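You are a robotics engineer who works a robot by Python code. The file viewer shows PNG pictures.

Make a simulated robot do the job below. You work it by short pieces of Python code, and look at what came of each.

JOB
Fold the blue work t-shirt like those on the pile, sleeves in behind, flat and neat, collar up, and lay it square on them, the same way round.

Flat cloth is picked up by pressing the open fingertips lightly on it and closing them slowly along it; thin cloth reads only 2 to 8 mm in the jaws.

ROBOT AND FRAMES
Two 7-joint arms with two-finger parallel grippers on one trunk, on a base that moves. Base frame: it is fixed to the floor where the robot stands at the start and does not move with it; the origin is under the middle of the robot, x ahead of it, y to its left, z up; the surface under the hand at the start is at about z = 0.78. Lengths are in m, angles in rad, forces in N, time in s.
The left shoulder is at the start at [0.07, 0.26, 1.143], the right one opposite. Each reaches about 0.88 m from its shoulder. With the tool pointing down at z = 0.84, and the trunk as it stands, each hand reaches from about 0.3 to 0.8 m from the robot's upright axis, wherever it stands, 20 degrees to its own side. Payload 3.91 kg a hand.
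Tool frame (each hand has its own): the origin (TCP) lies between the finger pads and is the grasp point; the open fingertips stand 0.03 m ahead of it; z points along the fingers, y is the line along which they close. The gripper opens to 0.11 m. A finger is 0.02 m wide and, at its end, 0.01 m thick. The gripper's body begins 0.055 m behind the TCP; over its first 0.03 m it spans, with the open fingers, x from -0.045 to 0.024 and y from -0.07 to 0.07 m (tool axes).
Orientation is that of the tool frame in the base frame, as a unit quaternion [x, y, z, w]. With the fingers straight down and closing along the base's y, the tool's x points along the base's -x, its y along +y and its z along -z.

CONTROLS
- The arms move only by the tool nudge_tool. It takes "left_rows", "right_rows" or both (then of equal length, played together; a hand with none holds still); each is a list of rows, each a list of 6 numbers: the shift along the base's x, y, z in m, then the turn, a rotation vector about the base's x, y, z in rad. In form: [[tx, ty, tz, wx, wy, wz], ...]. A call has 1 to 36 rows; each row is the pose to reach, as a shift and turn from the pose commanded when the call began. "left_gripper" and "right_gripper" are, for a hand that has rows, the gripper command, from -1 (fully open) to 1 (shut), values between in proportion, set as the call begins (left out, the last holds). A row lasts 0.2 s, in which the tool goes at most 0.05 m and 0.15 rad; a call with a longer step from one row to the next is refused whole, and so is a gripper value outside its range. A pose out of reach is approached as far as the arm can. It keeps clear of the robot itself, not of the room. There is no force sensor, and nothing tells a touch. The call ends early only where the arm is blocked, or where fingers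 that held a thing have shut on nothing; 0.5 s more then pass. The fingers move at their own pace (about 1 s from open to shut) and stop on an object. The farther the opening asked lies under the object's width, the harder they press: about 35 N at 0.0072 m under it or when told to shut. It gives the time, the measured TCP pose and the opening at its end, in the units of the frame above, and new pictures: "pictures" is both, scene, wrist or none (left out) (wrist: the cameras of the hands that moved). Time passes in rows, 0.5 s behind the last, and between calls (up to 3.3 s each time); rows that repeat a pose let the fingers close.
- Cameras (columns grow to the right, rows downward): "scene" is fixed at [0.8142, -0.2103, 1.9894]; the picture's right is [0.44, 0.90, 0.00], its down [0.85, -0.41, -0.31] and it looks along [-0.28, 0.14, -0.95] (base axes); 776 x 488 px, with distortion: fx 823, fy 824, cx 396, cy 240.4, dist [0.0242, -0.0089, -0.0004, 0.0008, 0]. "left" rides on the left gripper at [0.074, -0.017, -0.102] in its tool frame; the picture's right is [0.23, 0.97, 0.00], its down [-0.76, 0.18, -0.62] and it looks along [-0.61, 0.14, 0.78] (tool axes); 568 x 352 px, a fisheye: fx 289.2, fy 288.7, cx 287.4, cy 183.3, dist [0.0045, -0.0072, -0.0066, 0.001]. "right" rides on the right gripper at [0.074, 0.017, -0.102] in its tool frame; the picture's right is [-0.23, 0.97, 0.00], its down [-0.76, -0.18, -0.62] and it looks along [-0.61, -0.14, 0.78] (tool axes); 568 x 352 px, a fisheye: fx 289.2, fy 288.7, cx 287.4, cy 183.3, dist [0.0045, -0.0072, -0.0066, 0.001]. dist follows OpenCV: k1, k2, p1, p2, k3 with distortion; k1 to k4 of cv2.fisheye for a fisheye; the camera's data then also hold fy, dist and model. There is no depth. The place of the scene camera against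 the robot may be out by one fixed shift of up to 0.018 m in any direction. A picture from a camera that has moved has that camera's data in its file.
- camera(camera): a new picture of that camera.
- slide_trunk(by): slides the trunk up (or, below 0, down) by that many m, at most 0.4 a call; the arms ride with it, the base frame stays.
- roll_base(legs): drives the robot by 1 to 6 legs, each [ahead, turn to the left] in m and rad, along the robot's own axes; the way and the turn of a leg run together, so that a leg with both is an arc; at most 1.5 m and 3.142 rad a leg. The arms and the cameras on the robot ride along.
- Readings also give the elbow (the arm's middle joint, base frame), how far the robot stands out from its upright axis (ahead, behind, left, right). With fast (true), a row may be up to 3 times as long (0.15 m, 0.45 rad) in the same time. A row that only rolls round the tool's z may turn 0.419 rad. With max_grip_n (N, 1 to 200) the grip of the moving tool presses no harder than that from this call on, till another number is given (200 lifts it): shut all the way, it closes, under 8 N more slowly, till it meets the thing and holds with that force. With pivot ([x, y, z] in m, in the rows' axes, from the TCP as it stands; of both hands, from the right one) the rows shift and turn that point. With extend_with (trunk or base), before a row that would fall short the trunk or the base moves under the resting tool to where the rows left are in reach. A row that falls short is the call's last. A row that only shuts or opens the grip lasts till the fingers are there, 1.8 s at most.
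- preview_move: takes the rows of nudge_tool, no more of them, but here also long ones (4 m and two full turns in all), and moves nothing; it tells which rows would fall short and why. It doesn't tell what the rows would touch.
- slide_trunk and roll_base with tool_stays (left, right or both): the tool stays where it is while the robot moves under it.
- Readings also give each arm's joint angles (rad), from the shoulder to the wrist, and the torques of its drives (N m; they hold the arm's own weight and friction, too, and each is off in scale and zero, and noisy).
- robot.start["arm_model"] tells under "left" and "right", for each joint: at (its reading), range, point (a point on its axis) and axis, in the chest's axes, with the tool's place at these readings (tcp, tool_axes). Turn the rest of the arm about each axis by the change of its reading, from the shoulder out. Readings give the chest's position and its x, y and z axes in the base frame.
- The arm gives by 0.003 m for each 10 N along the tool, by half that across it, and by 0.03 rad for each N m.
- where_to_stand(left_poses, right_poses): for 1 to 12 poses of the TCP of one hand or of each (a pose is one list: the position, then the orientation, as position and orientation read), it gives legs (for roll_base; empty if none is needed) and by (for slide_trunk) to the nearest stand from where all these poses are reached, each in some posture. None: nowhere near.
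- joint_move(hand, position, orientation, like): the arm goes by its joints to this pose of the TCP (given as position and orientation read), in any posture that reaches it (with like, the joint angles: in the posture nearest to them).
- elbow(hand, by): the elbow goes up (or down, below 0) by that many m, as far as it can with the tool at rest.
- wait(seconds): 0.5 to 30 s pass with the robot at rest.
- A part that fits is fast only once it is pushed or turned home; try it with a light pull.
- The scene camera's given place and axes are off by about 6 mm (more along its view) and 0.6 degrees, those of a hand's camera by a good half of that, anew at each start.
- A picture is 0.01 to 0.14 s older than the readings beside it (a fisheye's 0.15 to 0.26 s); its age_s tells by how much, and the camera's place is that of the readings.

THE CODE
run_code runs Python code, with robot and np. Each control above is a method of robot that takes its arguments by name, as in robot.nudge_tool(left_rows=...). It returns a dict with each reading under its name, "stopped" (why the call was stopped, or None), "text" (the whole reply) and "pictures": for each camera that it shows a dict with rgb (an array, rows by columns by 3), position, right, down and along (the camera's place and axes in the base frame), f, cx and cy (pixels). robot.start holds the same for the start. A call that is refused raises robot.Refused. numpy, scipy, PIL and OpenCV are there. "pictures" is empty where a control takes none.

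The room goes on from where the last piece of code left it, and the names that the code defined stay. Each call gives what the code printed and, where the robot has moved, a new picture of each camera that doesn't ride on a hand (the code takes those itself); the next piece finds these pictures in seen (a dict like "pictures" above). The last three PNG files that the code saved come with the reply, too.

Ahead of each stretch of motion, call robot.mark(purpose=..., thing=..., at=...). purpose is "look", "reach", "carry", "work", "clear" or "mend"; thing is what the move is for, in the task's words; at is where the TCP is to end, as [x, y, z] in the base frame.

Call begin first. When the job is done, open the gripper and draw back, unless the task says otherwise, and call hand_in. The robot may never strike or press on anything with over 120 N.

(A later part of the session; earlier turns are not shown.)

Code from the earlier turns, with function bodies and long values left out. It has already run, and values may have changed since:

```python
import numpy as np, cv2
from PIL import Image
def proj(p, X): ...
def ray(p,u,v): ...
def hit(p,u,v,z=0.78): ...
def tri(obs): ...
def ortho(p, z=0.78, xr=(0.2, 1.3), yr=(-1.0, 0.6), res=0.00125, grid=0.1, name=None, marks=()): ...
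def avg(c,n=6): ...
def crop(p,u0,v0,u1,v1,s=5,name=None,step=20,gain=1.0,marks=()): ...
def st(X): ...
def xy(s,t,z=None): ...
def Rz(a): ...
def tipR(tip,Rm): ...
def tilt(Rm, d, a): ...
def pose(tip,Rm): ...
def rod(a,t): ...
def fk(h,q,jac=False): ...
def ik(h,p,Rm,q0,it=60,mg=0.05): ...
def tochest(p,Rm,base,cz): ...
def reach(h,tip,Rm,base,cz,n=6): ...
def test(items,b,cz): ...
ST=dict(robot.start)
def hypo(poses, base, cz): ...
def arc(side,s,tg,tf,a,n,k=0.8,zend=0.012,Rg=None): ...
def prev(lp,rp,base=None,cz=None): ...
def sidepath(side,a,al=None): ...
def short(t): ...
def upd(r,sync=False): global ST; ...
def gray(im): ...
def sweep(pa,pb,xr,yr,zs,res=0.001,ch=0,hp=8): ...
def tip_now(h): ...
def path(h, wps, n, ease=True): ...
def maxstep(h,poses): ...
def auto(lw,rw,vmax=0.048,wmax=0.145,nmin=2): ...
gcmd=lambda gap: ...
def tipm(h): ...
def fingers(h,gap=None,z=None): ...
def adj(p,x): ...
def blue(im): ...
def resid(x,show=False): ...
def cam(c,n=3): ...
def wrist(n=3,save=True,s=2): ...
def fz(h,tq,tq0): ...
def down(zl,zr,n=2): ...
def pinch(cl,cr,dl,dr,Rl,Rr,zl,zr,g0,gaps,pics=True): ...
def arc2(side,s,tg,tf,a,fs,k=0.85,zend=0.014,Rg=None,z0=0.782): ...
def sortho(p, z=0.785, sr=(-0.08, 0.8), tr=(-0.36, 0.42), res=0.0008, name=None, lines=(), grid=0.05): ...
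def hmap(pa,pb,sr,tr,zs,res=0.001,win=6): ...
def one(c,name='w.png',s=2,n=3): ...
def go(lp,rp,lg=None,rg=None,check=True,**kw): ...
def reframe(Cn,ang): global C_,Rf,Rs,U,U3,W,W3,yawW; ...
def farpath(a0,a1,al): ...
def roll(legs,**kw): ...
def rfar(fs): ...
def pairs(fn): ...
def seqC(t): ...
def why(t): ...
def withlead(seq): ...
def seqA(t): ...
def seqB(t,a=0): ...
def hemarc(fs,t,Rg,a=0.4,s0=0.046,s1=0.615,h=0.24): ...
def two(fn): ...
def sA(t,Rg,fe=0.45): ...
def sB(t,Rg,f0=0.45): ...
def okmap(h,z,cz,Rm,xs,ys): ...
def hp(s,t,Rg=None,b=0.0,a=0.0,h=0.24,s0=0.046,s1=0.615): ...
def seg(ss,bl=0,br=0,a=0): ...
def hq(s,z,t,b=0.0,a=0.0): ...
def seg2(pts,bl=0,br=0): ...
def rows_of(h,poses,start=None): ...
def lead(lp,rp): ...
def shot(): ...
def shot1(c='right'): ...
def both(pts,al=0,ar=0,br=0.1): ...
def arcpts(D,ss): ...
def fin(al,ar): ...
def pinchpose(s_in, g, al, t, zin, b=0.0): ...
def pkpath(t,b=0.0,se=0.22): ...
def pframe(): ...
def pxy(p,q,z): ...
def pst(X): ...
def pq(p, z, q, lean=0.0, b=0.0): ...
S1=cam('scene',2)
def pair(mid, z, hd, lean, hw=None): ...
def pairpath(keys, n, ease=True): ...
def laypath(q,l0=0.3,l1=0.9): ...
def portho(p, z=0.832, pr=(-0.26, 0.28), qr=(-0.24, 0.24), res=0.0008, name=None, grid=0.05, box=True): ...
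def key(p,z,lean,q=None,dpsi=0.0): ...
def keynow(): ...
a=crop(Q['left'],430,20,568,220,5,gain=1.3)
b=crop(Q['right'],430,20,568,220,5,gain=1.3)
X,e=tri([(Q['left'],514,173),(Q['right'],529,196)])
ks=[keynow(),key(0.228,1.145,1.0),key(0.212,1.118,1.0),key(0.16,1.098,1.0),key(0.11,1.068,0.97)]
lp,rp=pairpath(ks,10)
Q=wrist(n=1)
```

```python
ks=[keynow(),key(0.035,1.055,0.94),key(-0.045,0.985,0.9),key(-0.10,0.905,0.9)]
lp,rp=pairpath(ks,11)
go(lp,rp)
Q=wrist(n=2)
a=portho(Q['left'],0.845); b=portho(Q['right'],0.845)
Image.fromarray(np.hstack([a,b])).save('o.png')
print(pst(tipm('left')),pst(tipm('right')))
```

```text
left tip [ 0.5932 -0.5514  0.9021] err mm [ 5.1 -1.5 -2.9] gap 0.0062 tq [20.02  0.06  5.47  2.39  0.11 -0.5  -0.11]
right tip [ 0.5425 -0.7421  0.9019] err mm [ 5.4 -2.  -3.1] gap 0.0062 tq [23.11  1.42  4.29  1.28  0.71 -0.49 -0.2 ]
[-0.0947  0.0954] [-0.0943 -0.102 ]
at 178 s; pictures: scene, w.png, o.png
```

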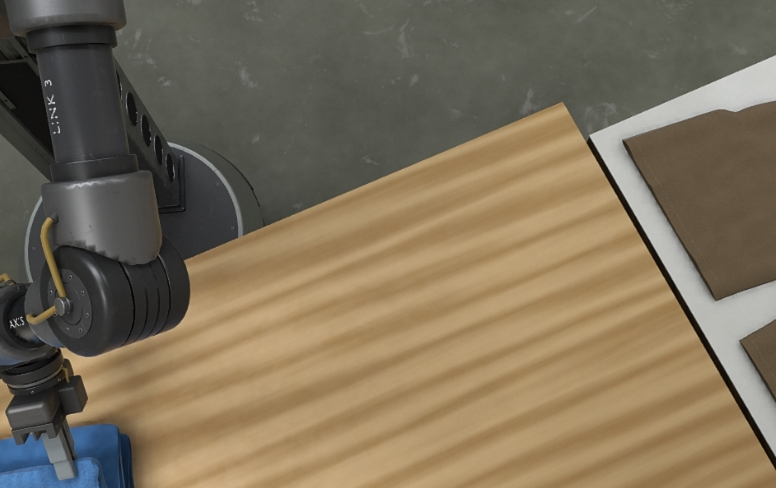

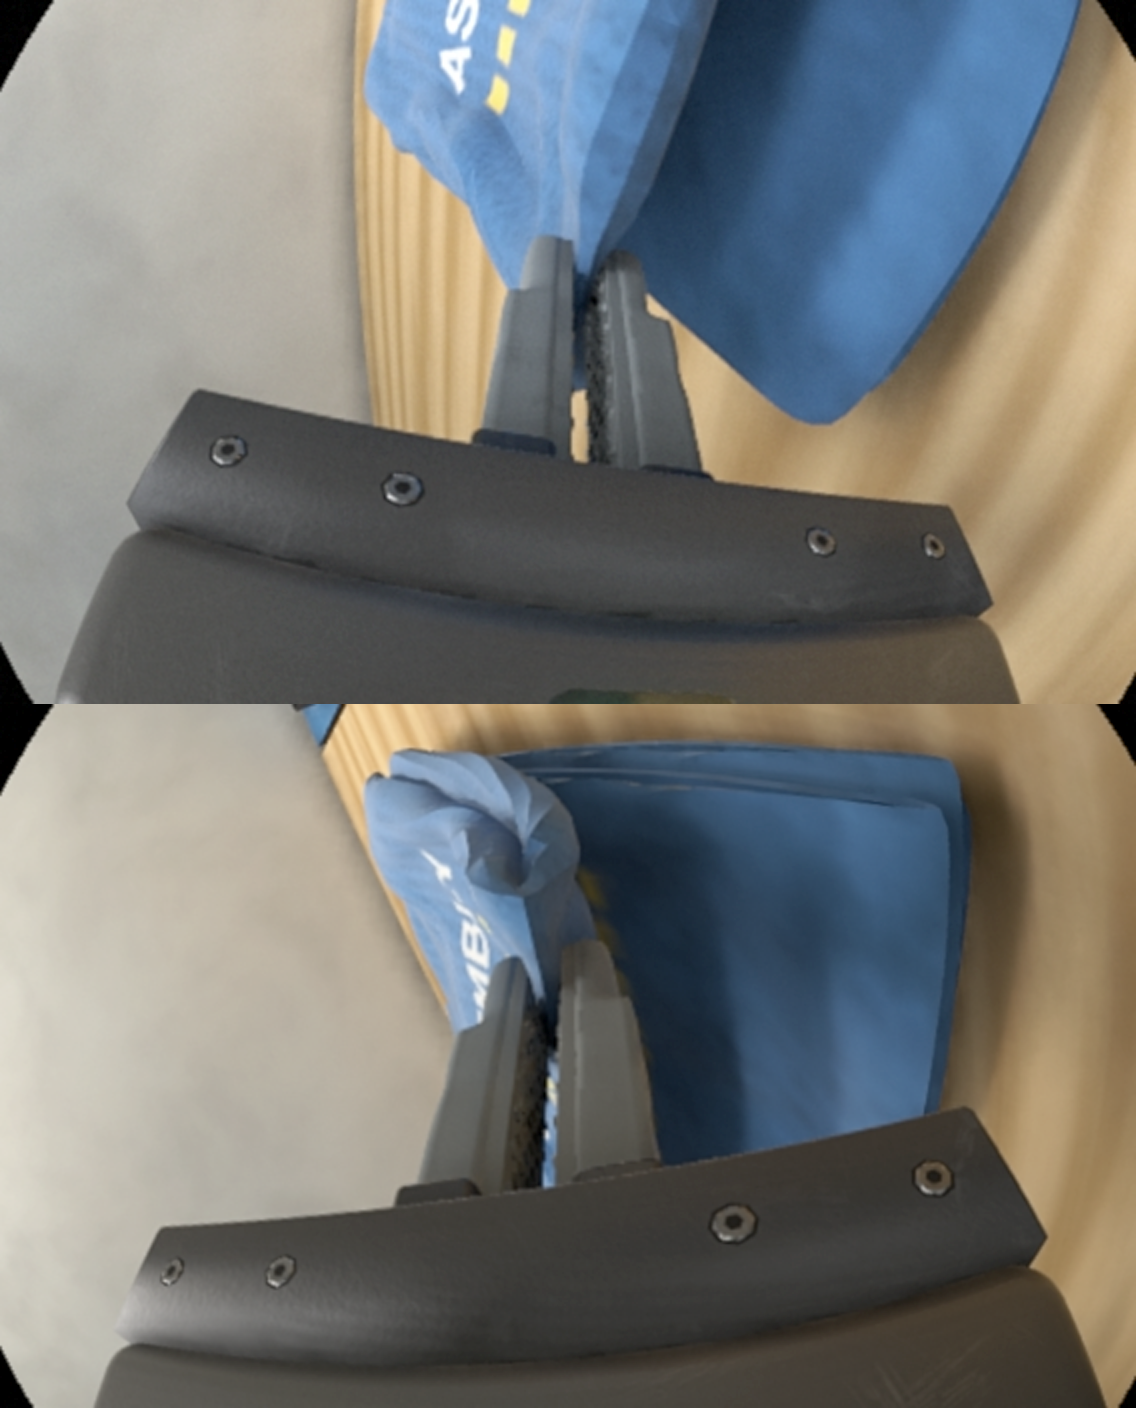

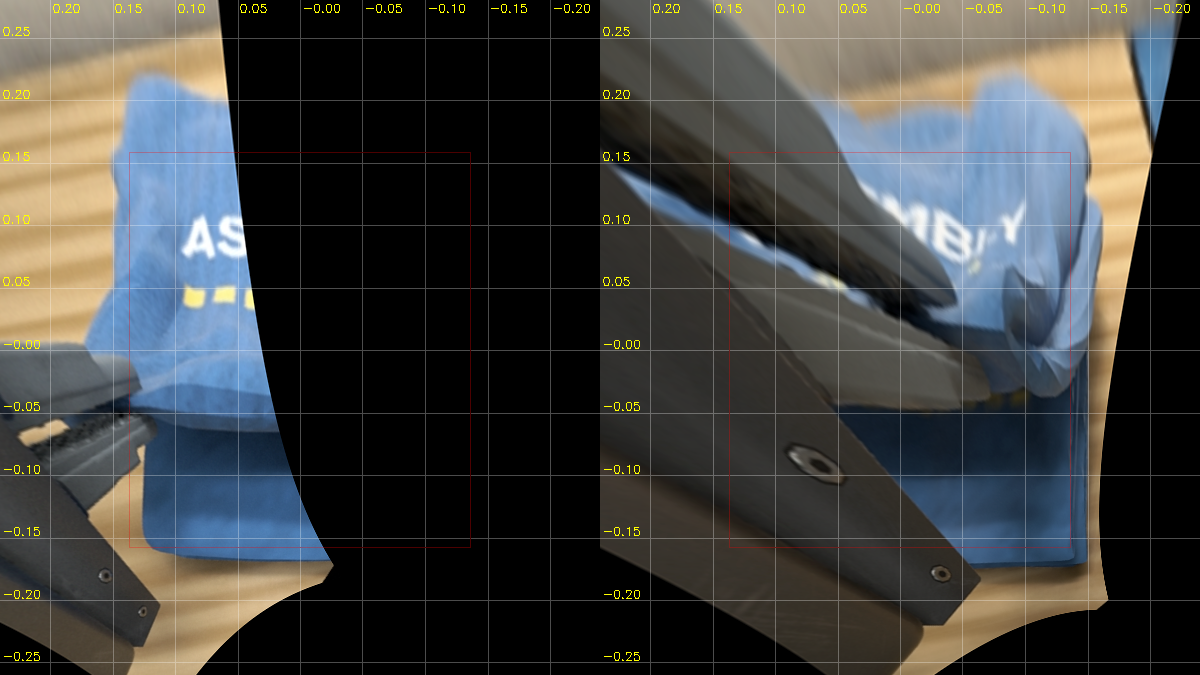

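```python
ks=[keynow(),key(-0.128,0.882,0.9),key(-0.143,0.860,0.9)]
lp,rp=pairpath(ks,5)
go(lp,rp)
Q=wrist(n=2); Qd=Q
S5_=cam('scene',3)
a=portho(Q['left'],0.85); b=portho(Q['right'],0.85)
Image.fromarray(np.hstack([a,b])).save('o.png')
crop(S5_,0,370,180,488,6,'c.png',gain=1.2)
print(pst(tipm('left')),pst(tipm('right')))
```

```text
left tip [ 0.5523 -0.5404  0.8578] err mm [ 5.7 -1.6 -2.2] gap 0.0062 tq [18.14 -0.48  5.14  2.5   0.01 -0.35 -0.02]
right tip [ 0.5013 -0.7312  0.8571] err mm [ 5.7 -2.1 -2.9] gap 0.0062 tq [20.06  0.25  3.79  1.43  0.63 -0.34 -0.22]
[-0.1371  0.0954] [-0.1369 -0.1021]
at 185 s; pictures: scene, w.png, o.png, c.png
```

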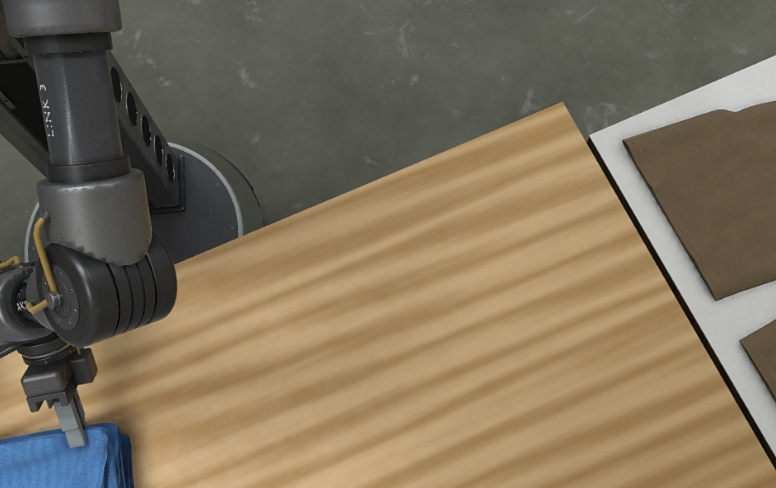

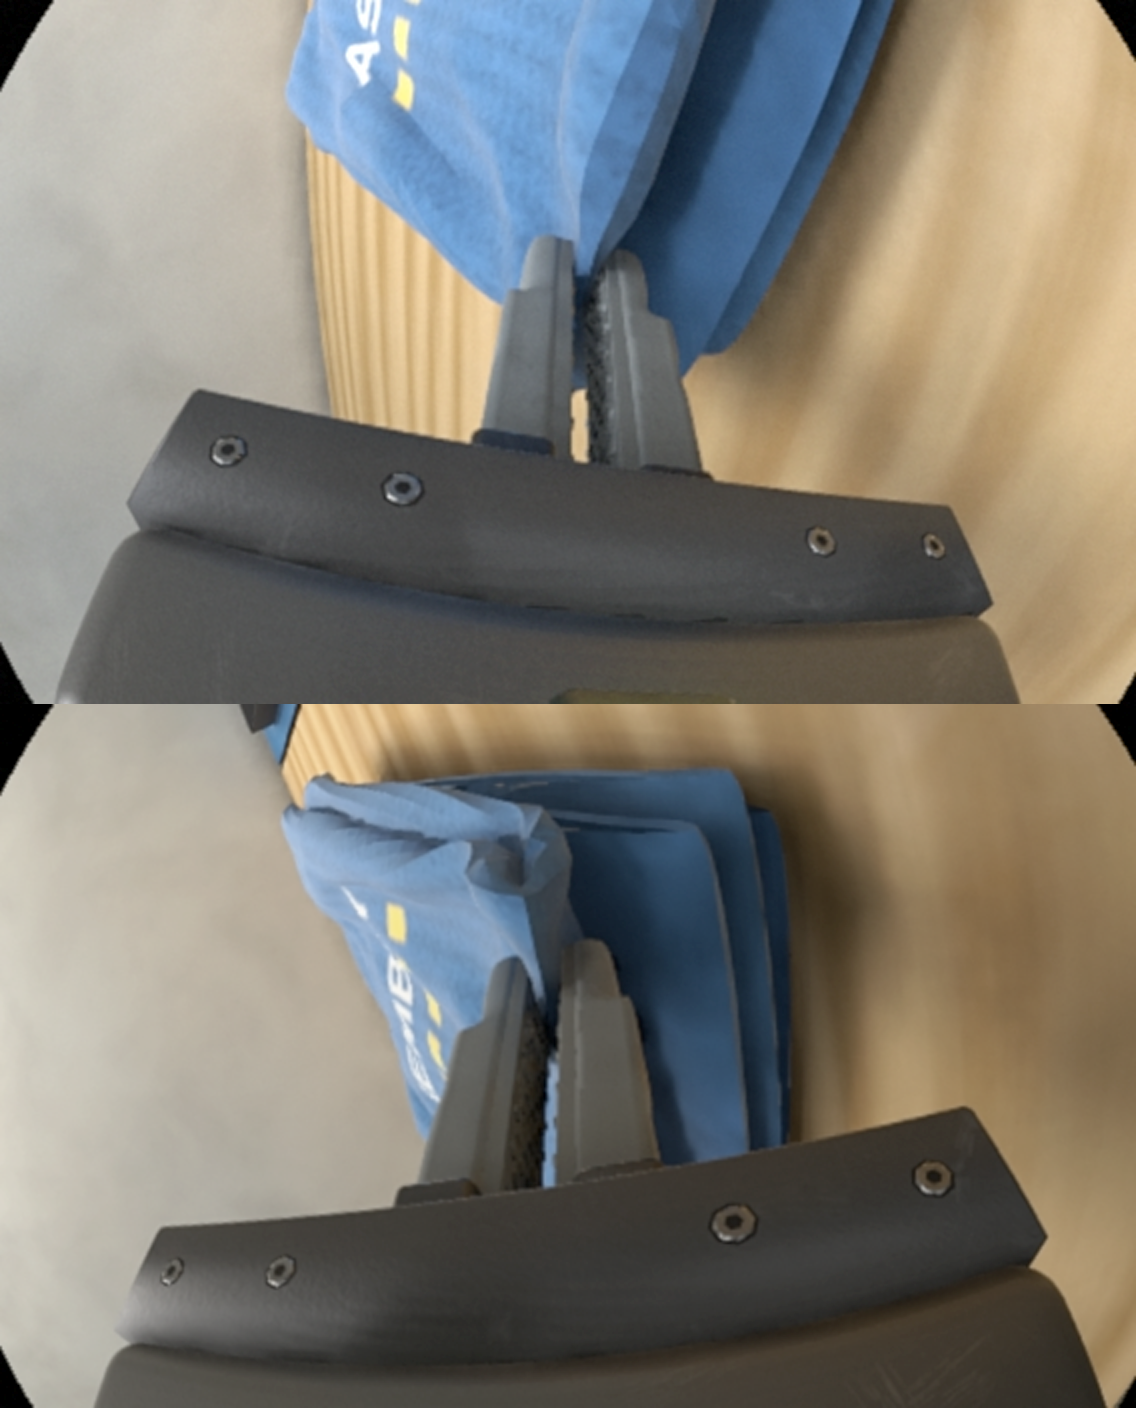

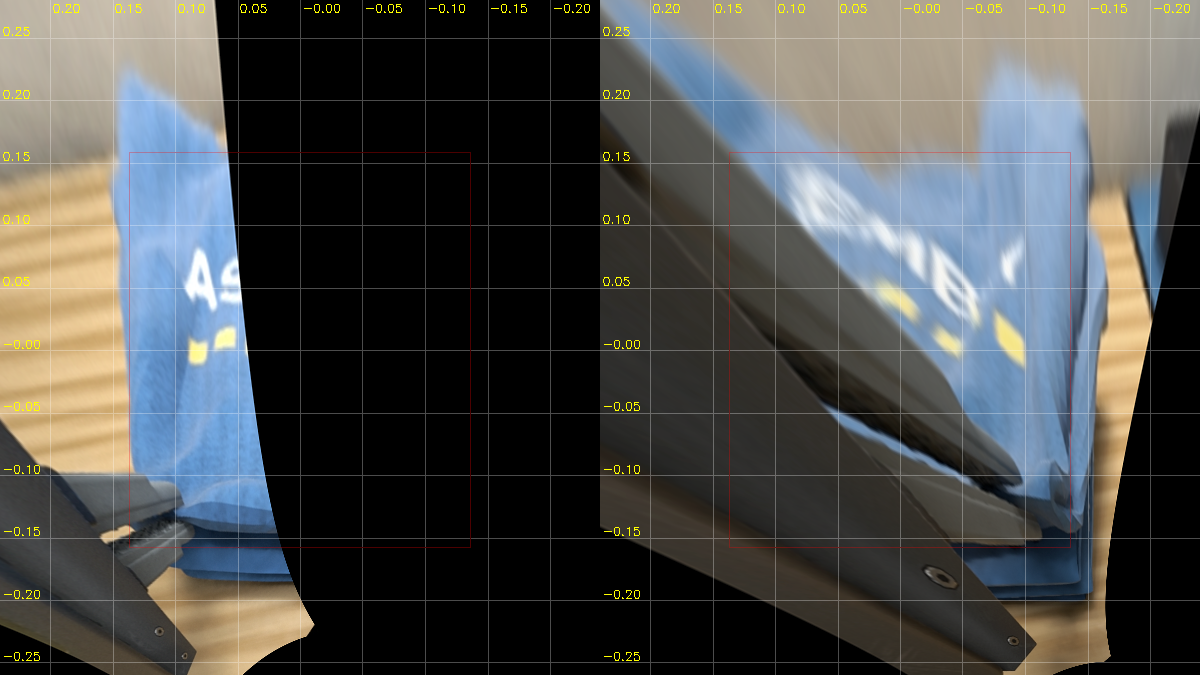

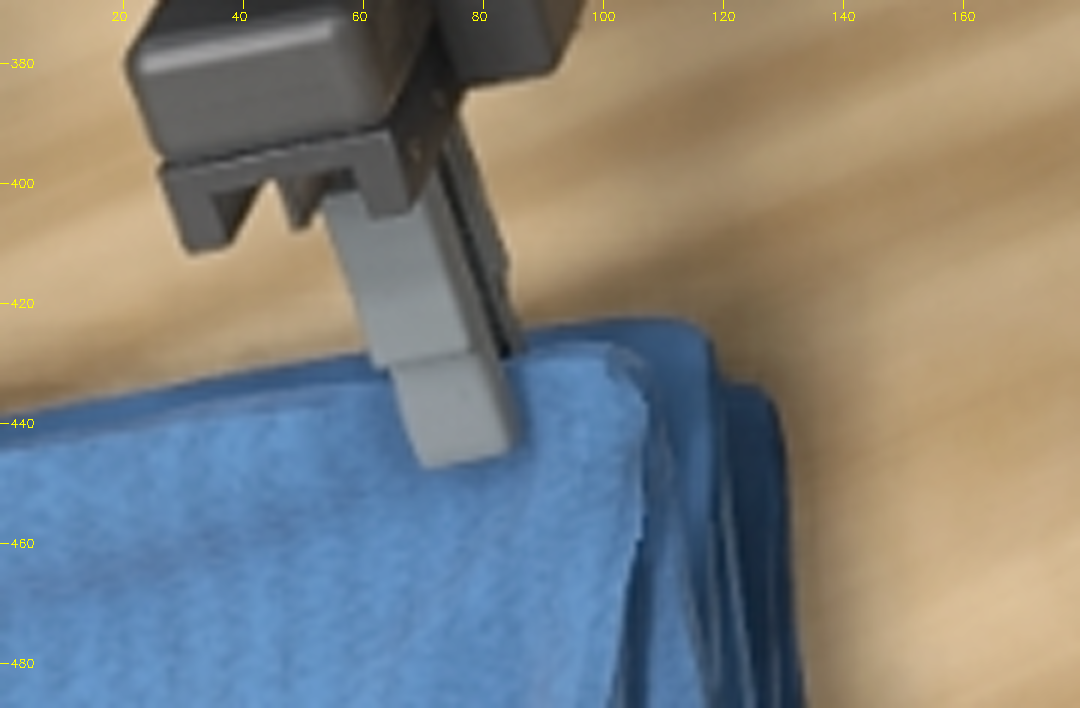

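```python
for n,u,v,z in (('nose',98,427,0.865),('nose',98,427,0.858),('nose',40,435,0.862),('nose',5,442,0.858),('pile',98,423,0.830),('pile',40,431,0.830),('pile',5,437,0.830),('side',107,445,0.862),('side',102,480,0.86),('side hem',118,482,0.842),('pile side',119,445,0.83),('pile side',123,482,0.83),('tip',77,446,0.868)):
    print(n,z,np.round(pst(hit(S5_,u,v,z)),4))
print(proj(S5_,tipm('left')))
print('before',pst(hit(S1,98,424.5,0.83)),pst(hit(S1,5,438,0.83)))
a=crop(S1,0,400,150,488,7); b=crop(S5_,0,400,150,488,7)
Image.fromarray(np.vstack([a,b])).save('c.png')
a=crop(Q['right'],130,10,410,240,4,gain=1.2)
Image.fromarray(a).save('d.png')
```

```text
nose 0.865 [-0.1498  0.1232]
nose 0.858 [-0.1509  0.1209]
nose 0.862 [-0.1545  0.047 ]
nose 0.858 [-0.155   0.0001]
pile 0.83 [-0.1607  0.1121]
pile 0.83 [-0.1651  0.0346]
pile 0.83 [-0.1662 -0.0119]
side 0.862 [-0.1249  0.132 ]
side 0.86 [-0.0823  0.1215]
side hem 0.842 [-0.0775  0.136 ]
pile side 0.83 [-0.1262  0.1376]
pile side 0.83 [-0.0773  0.1388]
tip 0.868 [-0.1303  0.0956]
[ 79.3112 441.3737]
before [-0.1587  0.112 ] [-0.1648 -0.0119]
at 185 s; pictures: c.png, d.png
```

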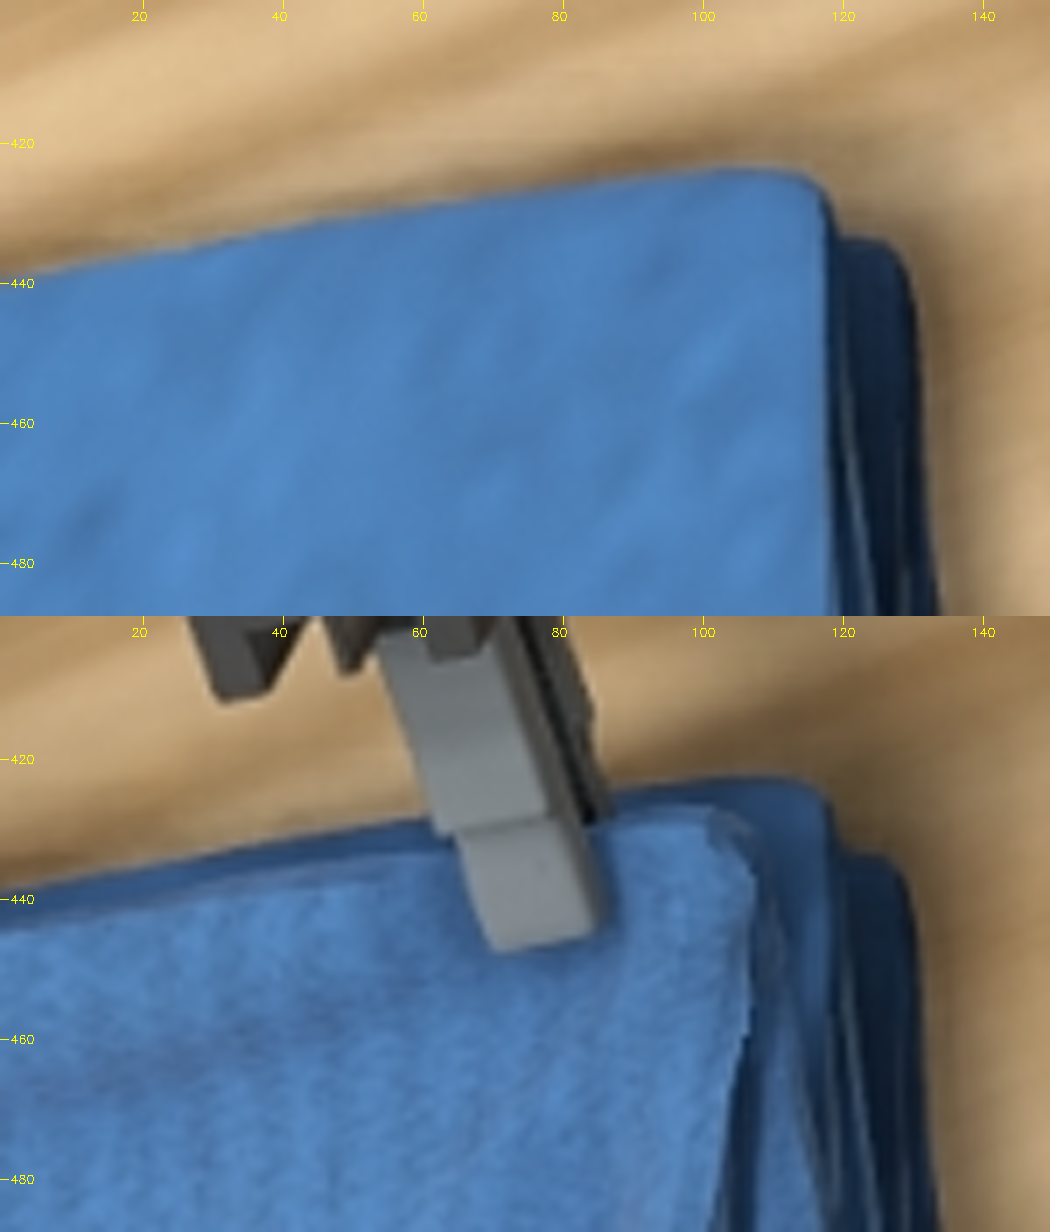

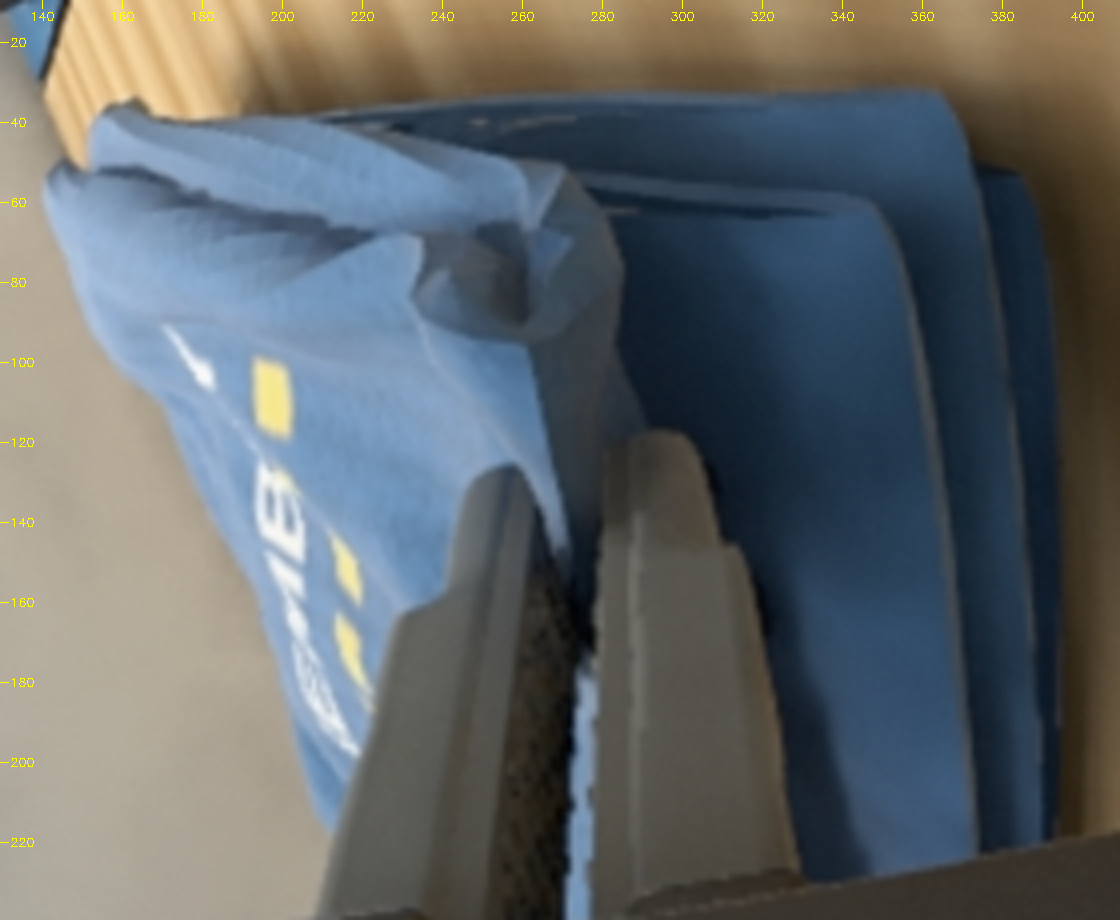

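```python
ks=[keynow(),key(-0.156,0.850,0.9)]
lp,rp=pairpath(ks,2)
go(lp,rp)
im0=shot()
robot.mark(purpose='clear',thing='folded blue work t-shirt on the pile',at=[float(v) for v in tipR(*pq(-0.2,1.05,-0.2,0.5))])
k=key(-0.156+0.008,0.850+0.0105,0.9); l,r=pair(k[:2],k[2],k[3],k[4])
go([l],[r],0.034,0.034)
im1=shot()
ks=[keynow(),key(-0.195,0.862,0.9)]
lp,rp=pairpath(ks,3)
go(lp,rp)
im2=shot()
Image.fromarray(np.vstack([im0,im1,im2])).save('w.png')
S6_=cam('scene',3); crop(S6_,0,370,180,488,6,'c.png',gain=1.2)
```

```text
left tip [ 0.539  -0.5376  0.8476] err mm [ 4.9 -2.2 -2.4] gap 0.0062 tq [16.34 -1.07  4.63  2.3  -0.05 -0.47 -0.09]
right tip [ 0.4883 -0.7283  0.847 ] err mm [ 5.3 -2.7 -3. ] gap 0.0062 tq [20.15  0.07  3.38  2.44  0.74 -0.31 -0.11]
left tip [ 0.5457 -0.5392  0.8577] err mm [ 3.9 -1.7 -2.8] gap 0.0343 tq [17.75 -1.41  4.45  2.03  0.17 -0.56 -0.03]
right tip [ 0.4957 -0.73    0.8578] err mm [ 4.9 -2.2 -2.7] gap 0.0343 tq [21.11  0.58  3.62  1.4   0.88 -0.34 -0.13]
left tip [ 0.5008 -0.5276  0.8593] err mm [ 4.4 -2.3 -2.7] gap 0.0343 tq [16.18 -1.32  5.12  3.68  0.13 -0.55 -0.07]
right tip [ 0.4504 -0.7175  0.8585] err mm [ 5.1 -2.  -3.5] gap 0.0343 tq [18.91 -0.61  3.73  2.42  0.5  -0.42 -0.25]
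at 193 s; pictures: scene, w.png, c.png
```

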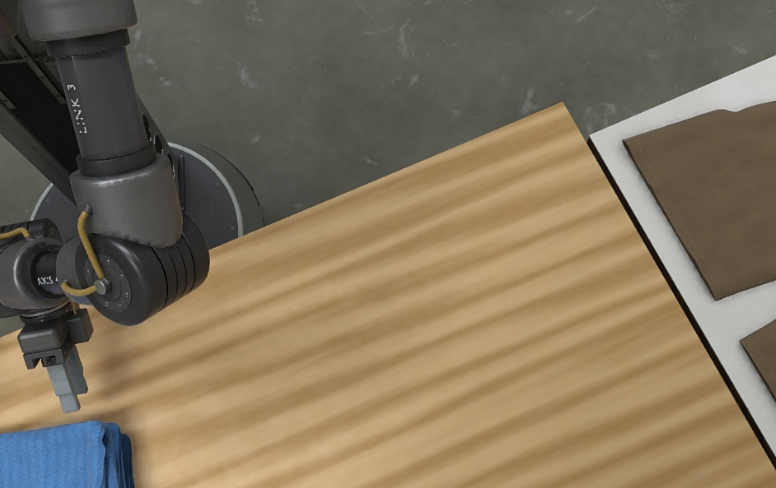

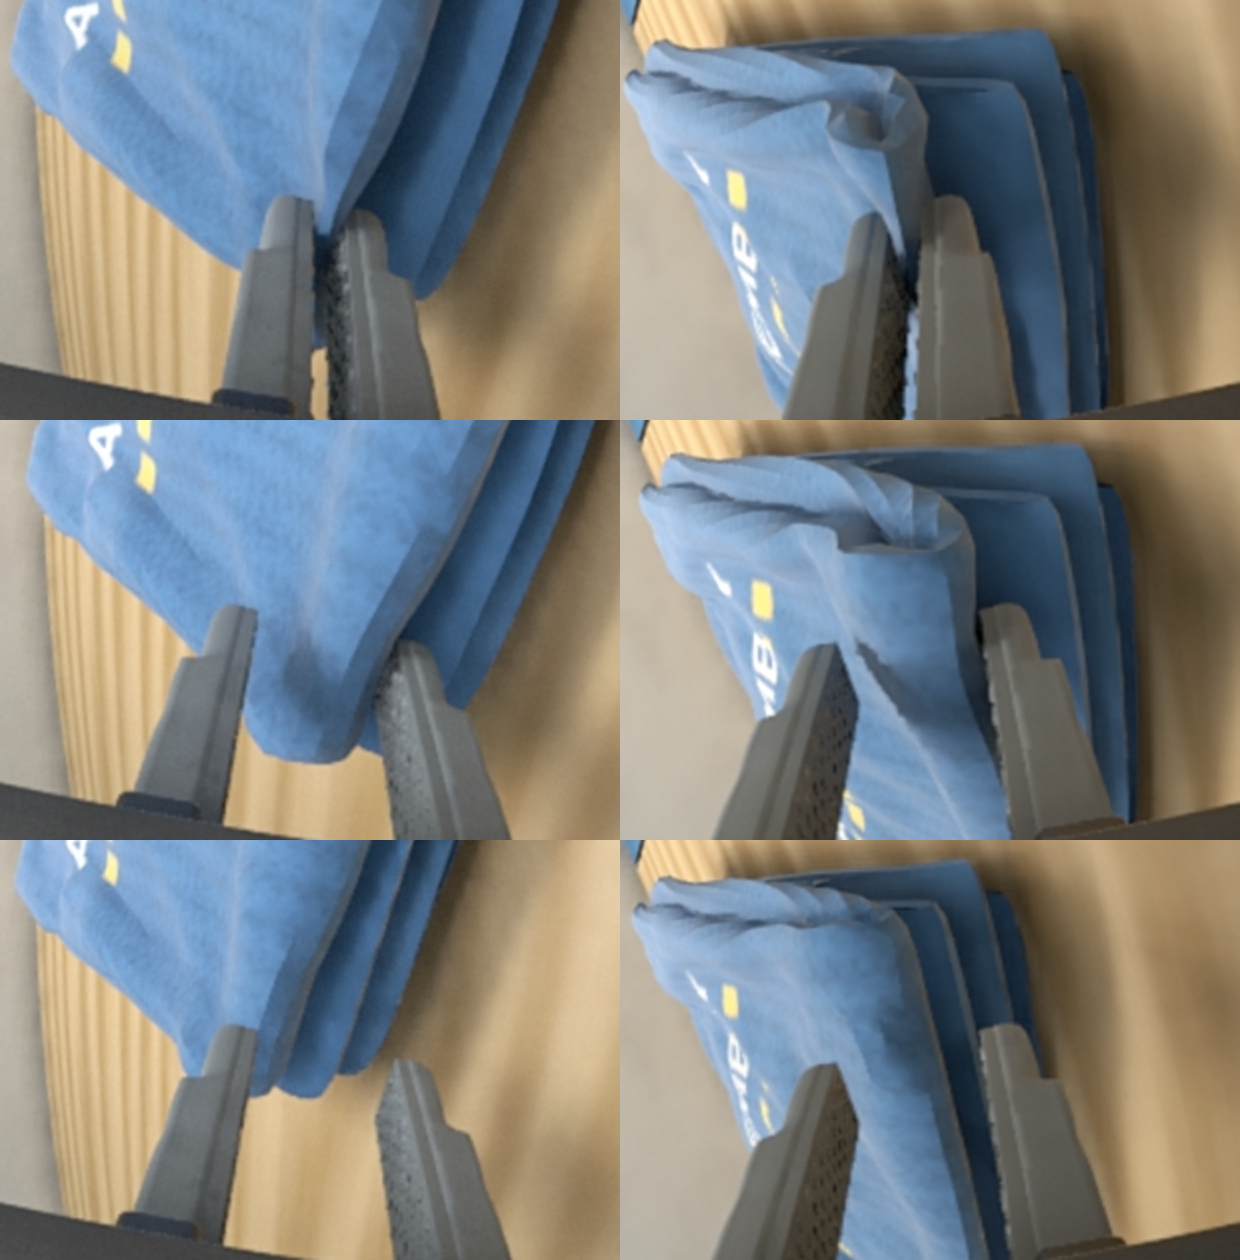

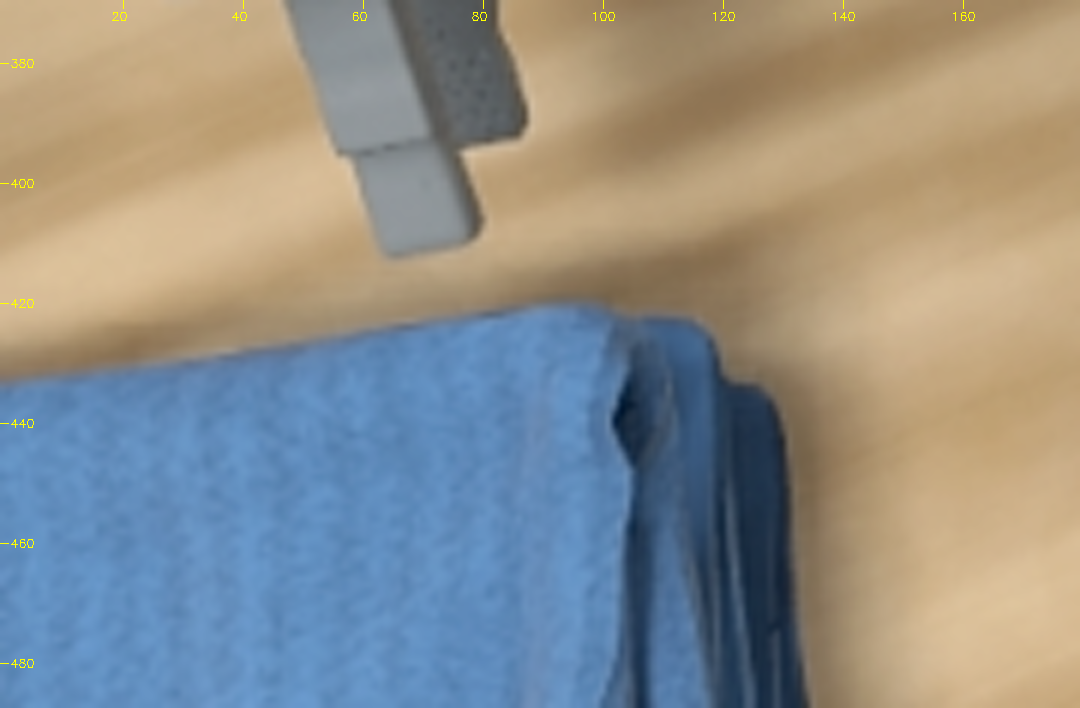

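```python
lw=[pq(-0.18,0.95,0.075,0.75),pq(-0.06,1.08,0.0,0.3)]
rw=[pq(-0.18,0.95,-0.125,0.75),pq(-0.06,1.08,-0.21,0.3)]
lp,rp=auto(lw,rw)
print(len(lp),why(prev(lp,rp)))
go(lp,rp,0.11,0.11)
Q=wrist(n=3); Qf=Q
a=portho(Q['left'],0.85,res=0.0007); b=portho(Q['right'],0.85,res=0.0007)
Image.fromarray(np.hstack([a,b])).save('o.png')
```

```text
8 l:5,6,7,8(joint 7 at its end (1  0.023)
Traceback (most recent call last):
  File "code105", line 5, in <module>
    go(lp,rp,0.11,0.11)
    ~~^^^^^^^^^^^^^^^^^
  File "code39", line 6, in go
    if 'every row' not in t: raise Exception(t)
                             ^^^^^^^^^^^^^^^^^^
Exception: left hand would fall short: row 5, 6, 7, 8 (row 5: joint 7 at its end (1 is at the shoulder); short by 0.023 m and 0.052 rad; another posture of the arm reaches the last pose; with extend_with the robot looks for a place from which the rows are in reach)
at 193 s; pictures: scene
```

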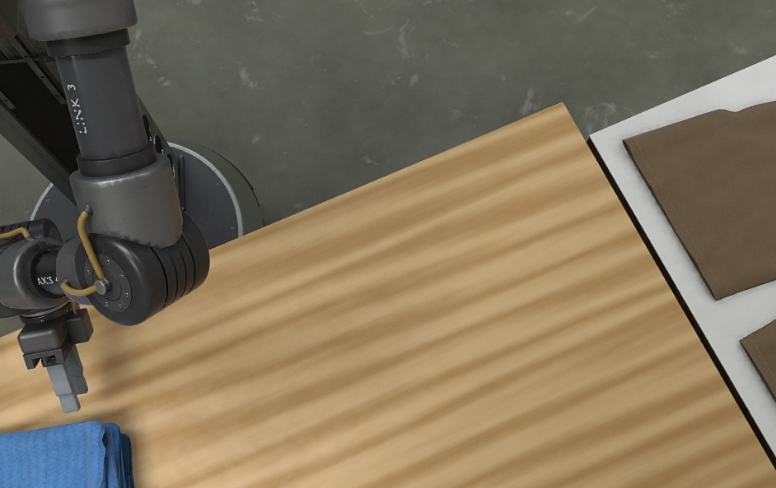

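```python
print(ST['left_joint angles'],ST['right_joint angles'],ST["left joints allow a turn about the tool's z of"],ST["right joints allow a turn about the tool's z of"])
def yawed(P,a): return (P[0],Rz(a)*P[1])
opts={}
for ql,ln,ya in ((0.0,0.3,0.3),(0.0,0.3,-0.3),(0.03,0.5,0),(0.06,0.4,0),(0.0,0.6,0),(0.03,0.3,0.15),(0.095,0.4,0)):
    lw=[yawed(pq(-0.17,0.95,0.085,0.8),ya*0.3),yawed(pq(-0.05,1.08,ql,ln),ya)]
    rw=[pq(-0.17,0.95,-0.125,0.75),pq(-0.05,1.08,-0.21,0.3)]
    lp,rp=auto(lw,rw); opts[(ql,ln,ya)]=(lp,rp)
    print(ql,ln,ya,len(lp),why(prev(lp,rp)))
```

```text
[0.939, 0.127, -2.161, 1.648, -0.904, -1.566, -1.602] [1.141, 0.04, -2.566, 1.702, -0.319, -1.428, 1.269] [1.92, -5.934] [1.92, -4.887]
0.0 0.3 0.3 8 l:6,7,8(the arm would meet the 0.039)
0.0 0.3 -0.3 8 l:5,6,7,8(joint 5, 7 at its end  0.03)
0.03 0.5 0 8 l:6,7,8(the arm would meet the 0.025)
0.06 0.4 0 8 l:6,7,8(joint 5, 7 at its end  0.044)
0.0 0.6 0 8 l:7,8(the arm would meet the 0.005)
0.03 0.3 0.15 8 l:5,6,7,8(the arm would meet the 0.006)
0.095 0.4 0 8 l:5,6,7,8(joint 5, 7 at its end  0.005)
at 193 s; pictures: scene
```

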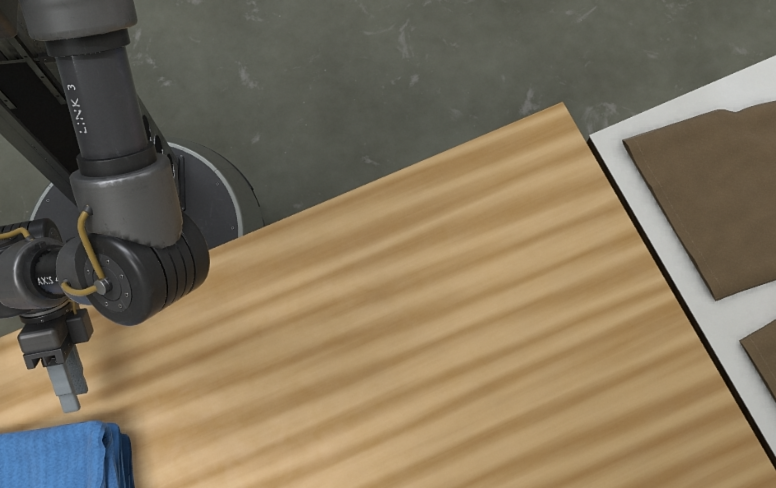

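```python
opts={}
for pl_,ql,ln,ya in ((0.02,0.03,0.6,0.0),(0.02,0.02,0.5,0.3),(0.05,0.03,0.4,0.5),(0.0,0.06,0.6,0.0),(0.05,0.02,0.3,0.3),(0.08,0.03,0.2,0.6)):
    lw=[yawed(pq(-0.15,0.95,0.09,0.85),ya*0.3),yawed(pq(pl_,1.08,ql,ln),ya)]
    rw=[pq(-0.16,0.95,-0.125,0.75),pq(-0.03,1.08,-0.21,0.3)]
    lp,rp=auto(lw,rw); opts[(pl_,ql,ln,ya)]=(lp,rp)
    print(pl_,ql,ln,ya,len(lp),why(prev(lp,rp)))
```

```text
0.02 0.03 0.6 0.0 9 OK
0.02 0.02 0.5 0.3 9 OK
0.05 0.03 0.4 0.5 10 OK
0.0 0.06 0.6 0.0 8 OK
0.05 0.02 0.3 0.3 10 OK
0.08 0.03 0.2 0.6 11 OK
at 193 s; pictures: scene
```

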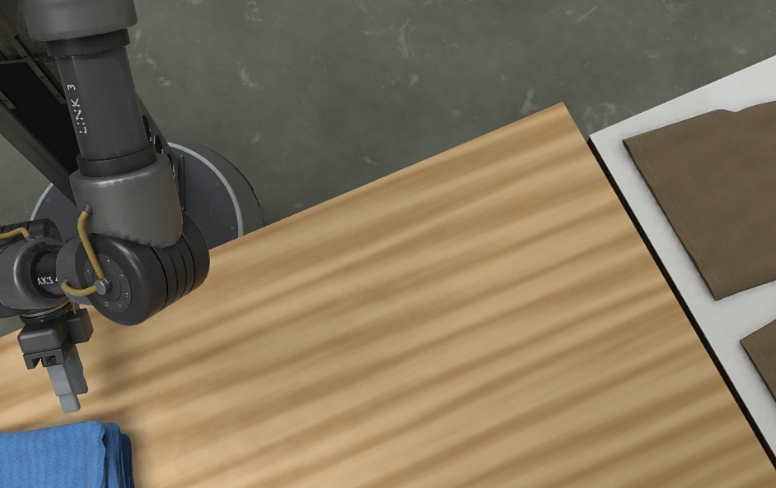

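```python
lp,rp=opts[(0.02,0.02,0.5,0.3)]
robot.mark(purpose='clear',thing='folded blue work t-shirt on the pile',at=[float(v) for v in tipR(*rp[-1])])
go(lp,rp,0.11,0.11)
Q=wrist(n=3); Qf=Q
a=portho(Q['left'],0.85,res=0.0007); b=portho(Q['right'],0.85,res=0.0007)
Image.fromarray(np.hstack([a,b])).save('o.png')
```

```text
left tip [ 0.6895 -0.6561  1.0775] err mm [ 5.  -2.2 -2.5] gap 0.11 tq [22.99 -3.32  1.78  6.21  0.57  0.12  0.03]
right tip [ 0.5822 -0.8648  1.0762] err mm [ 5.5 -1.7 -3.8] gap 0.11 tq [26.63  1.24  6.83 -0.95  0.59 -0.07 -0.23]
at 196 s; pictures: scene, w.png, o.png
```

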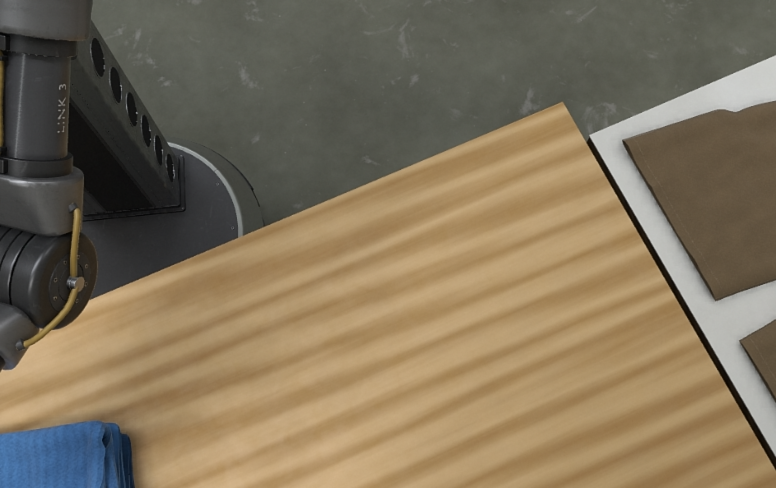

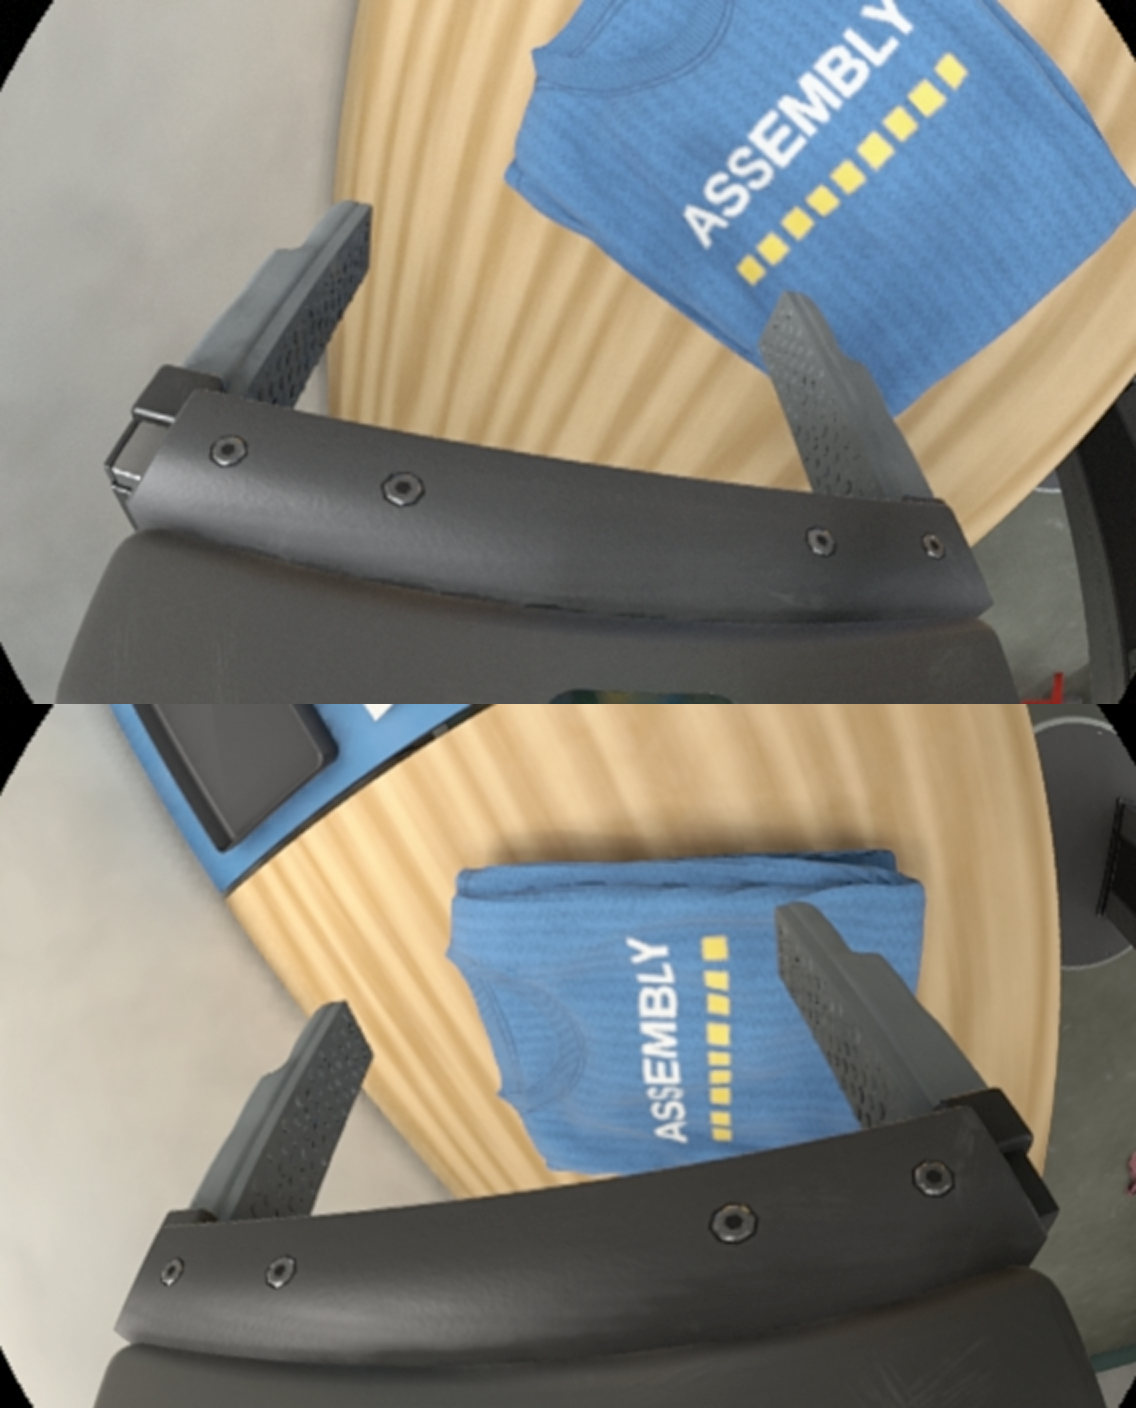

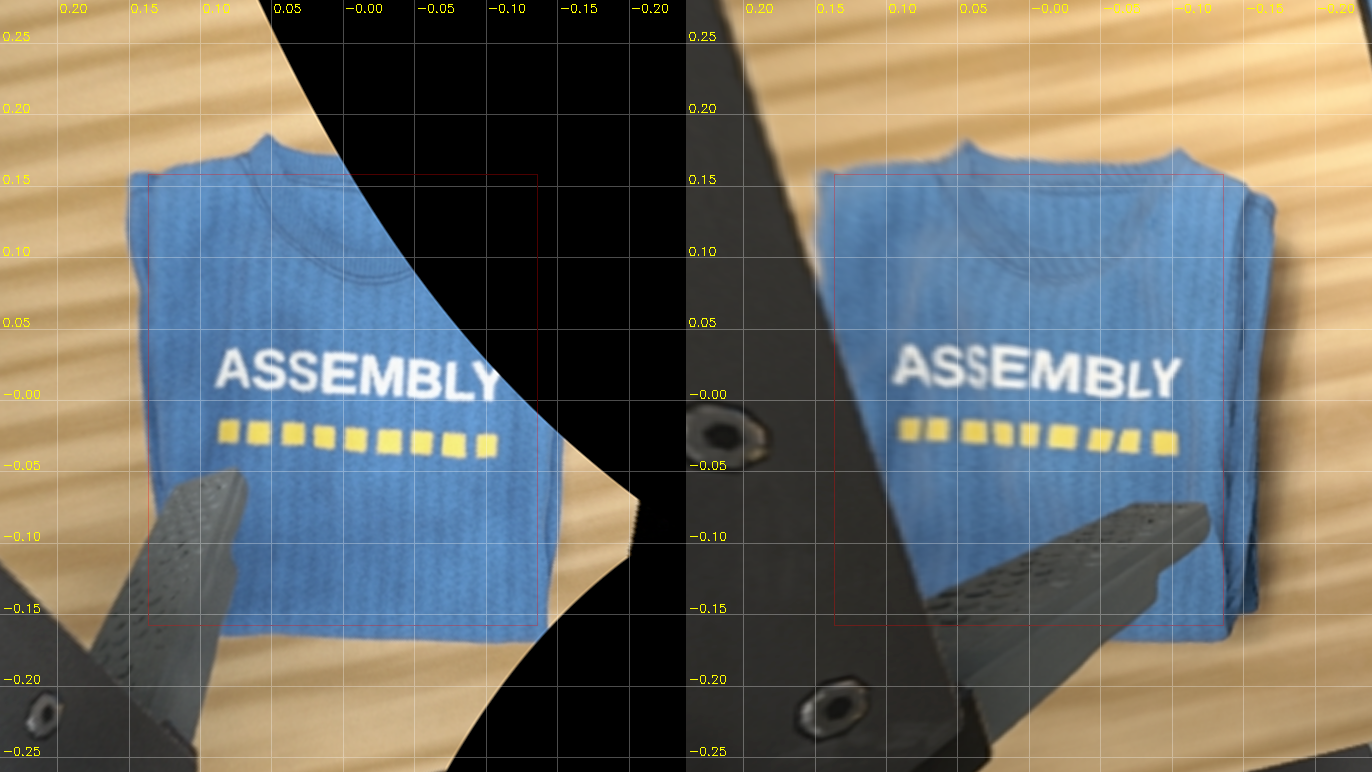

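```python
QL,QR=cam('left',8),cam('right',8)
a=crop(QL,230,0,568,230,4,gain=1.0); b=crop(QR,200,50,490,250,4,gain=1.15)
Image.fromarray(a).save('a.png'); Image.fromarray(b).save('b.png')
from scipy.ndimage import uniform_filter, gaussian_filter
def gry(p,z): 
    im=portho(p,z,(-0.2,0.22),(-0.2,0.2),0.001,grid=0).astype(float); return im
zs=np.arange(0.82,0.90,0.001); best=None
sc=[]
for z in zs:
    A=gry(QL,z)[...,0]; B=gry(QR,z)[...,0]
    A=A-gaussian_filter(A,5); B=B-gaussian_filter(B,5)
    w=6
    n=gaussian_filter(A*B,w)/np.sqrt(gaussian_filter(A*A,w)*gaussian_filter(B*B,w)+1e-6)
    sc.append(n)
sc=np.array(sc); H=zs[sc.argmax(0)]; Cn=sc.max(0)
vis=cv2.applyColorMap(np.clip((H-0.83)/0.06*255,0,255).astype(np.uint8),cv2.COLORMAP_JET)[...,::-1].copy(); vis[Cn<0.55]=0
Image.fromarray(cv2.resize(np.hstack([vis,gry(QR,0.85).astype(np.uint8)]),None,fx=1.6,fy=1.6)).save('h.png')
for p_ in (0.15,0.10,0.02,-0.025):
    print(p_,[ (round(H[int((0.22-p_)/0.001),int((0.2-q_)/0.001)],3),round(Cn[int((0.22-p_)/0.001),int((0.2-q_)/0.001)],1)) for q_ in np.arange(0.09,-0.11,-0.022)])
```

```text
0.15 [(np.float64(0.895), np.float64(0.9)), (np.float64(0.897), np.float64(0.9)), (np.float64(0.895), np.float64(0.3)), (np.float64(0.87), np.float64(0.6)), (np.float64(0.888), np.float64(0.2)), (np.float64(0.847), np.float64(0.2)), (np.float64(0.824), np.float64(0.0)), (np.float64(0.82), np.float64(0.0)), (np.float64(0.82), np.float64(0.0)), (np.float64(0.82), np.float64(0.0))]
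0.1 [(np.float64(0.855), np.float64(0.7)), (np.float64(0.843), np.float64(0.6)), (np.float64(0.86), np.float64(0.5)), (np.float64(0.857), np.float64(0.7)), (np.float64(0.852), np.float64(0.5)), (np.float64(0.882), np.float64(0.2)), (np.float64(0.846), np.float64(0.3)), (np.float64(0.825), np.float64(0.1)), (np.float64(0.842), np.float64(0.0)), (np.float64(0.82), np.float64(0.0))]
0.02 [(np.float64(0.859), np.float64(0.9)), (np.float64(0.856), np.float64(0.9)), (np.float64(0.858), np.float64(1.0)), (np.float64(0.864), np.float64(0.7)), (np.float64(0.867), np.float64(1.0)), (np.float64(0.865), np.float64(0.9)), (np.float64(0.86), np.float64(0.9)), (np.float64(0.853), np.float64(1.0)), (np.float64(0.855), np.float64(0.8)), (np.float64(0.875), np.float64(0.4))]
-0.025 [(np.float64(0.856), np.float64(0.9)), (np.float64(0.856), np.float64(0.9)), (np.float64(0.858), np.float64(1.0)), (np.float64(0.855), np.float64(1.0)), (np.float64(0.859), np.float64(0.9)), (np.float64(0.865), np.float64(1.0)), (np.float64(0.86), np.float64(0.9)), (np.float64(0.858), np.float64(0.9)), (np.float64(0.862), np.float64(0.9)), (np.float64(0.857), np.float64(1.0))]
at 196 s; pictures: a.png, b.png, h.png
```

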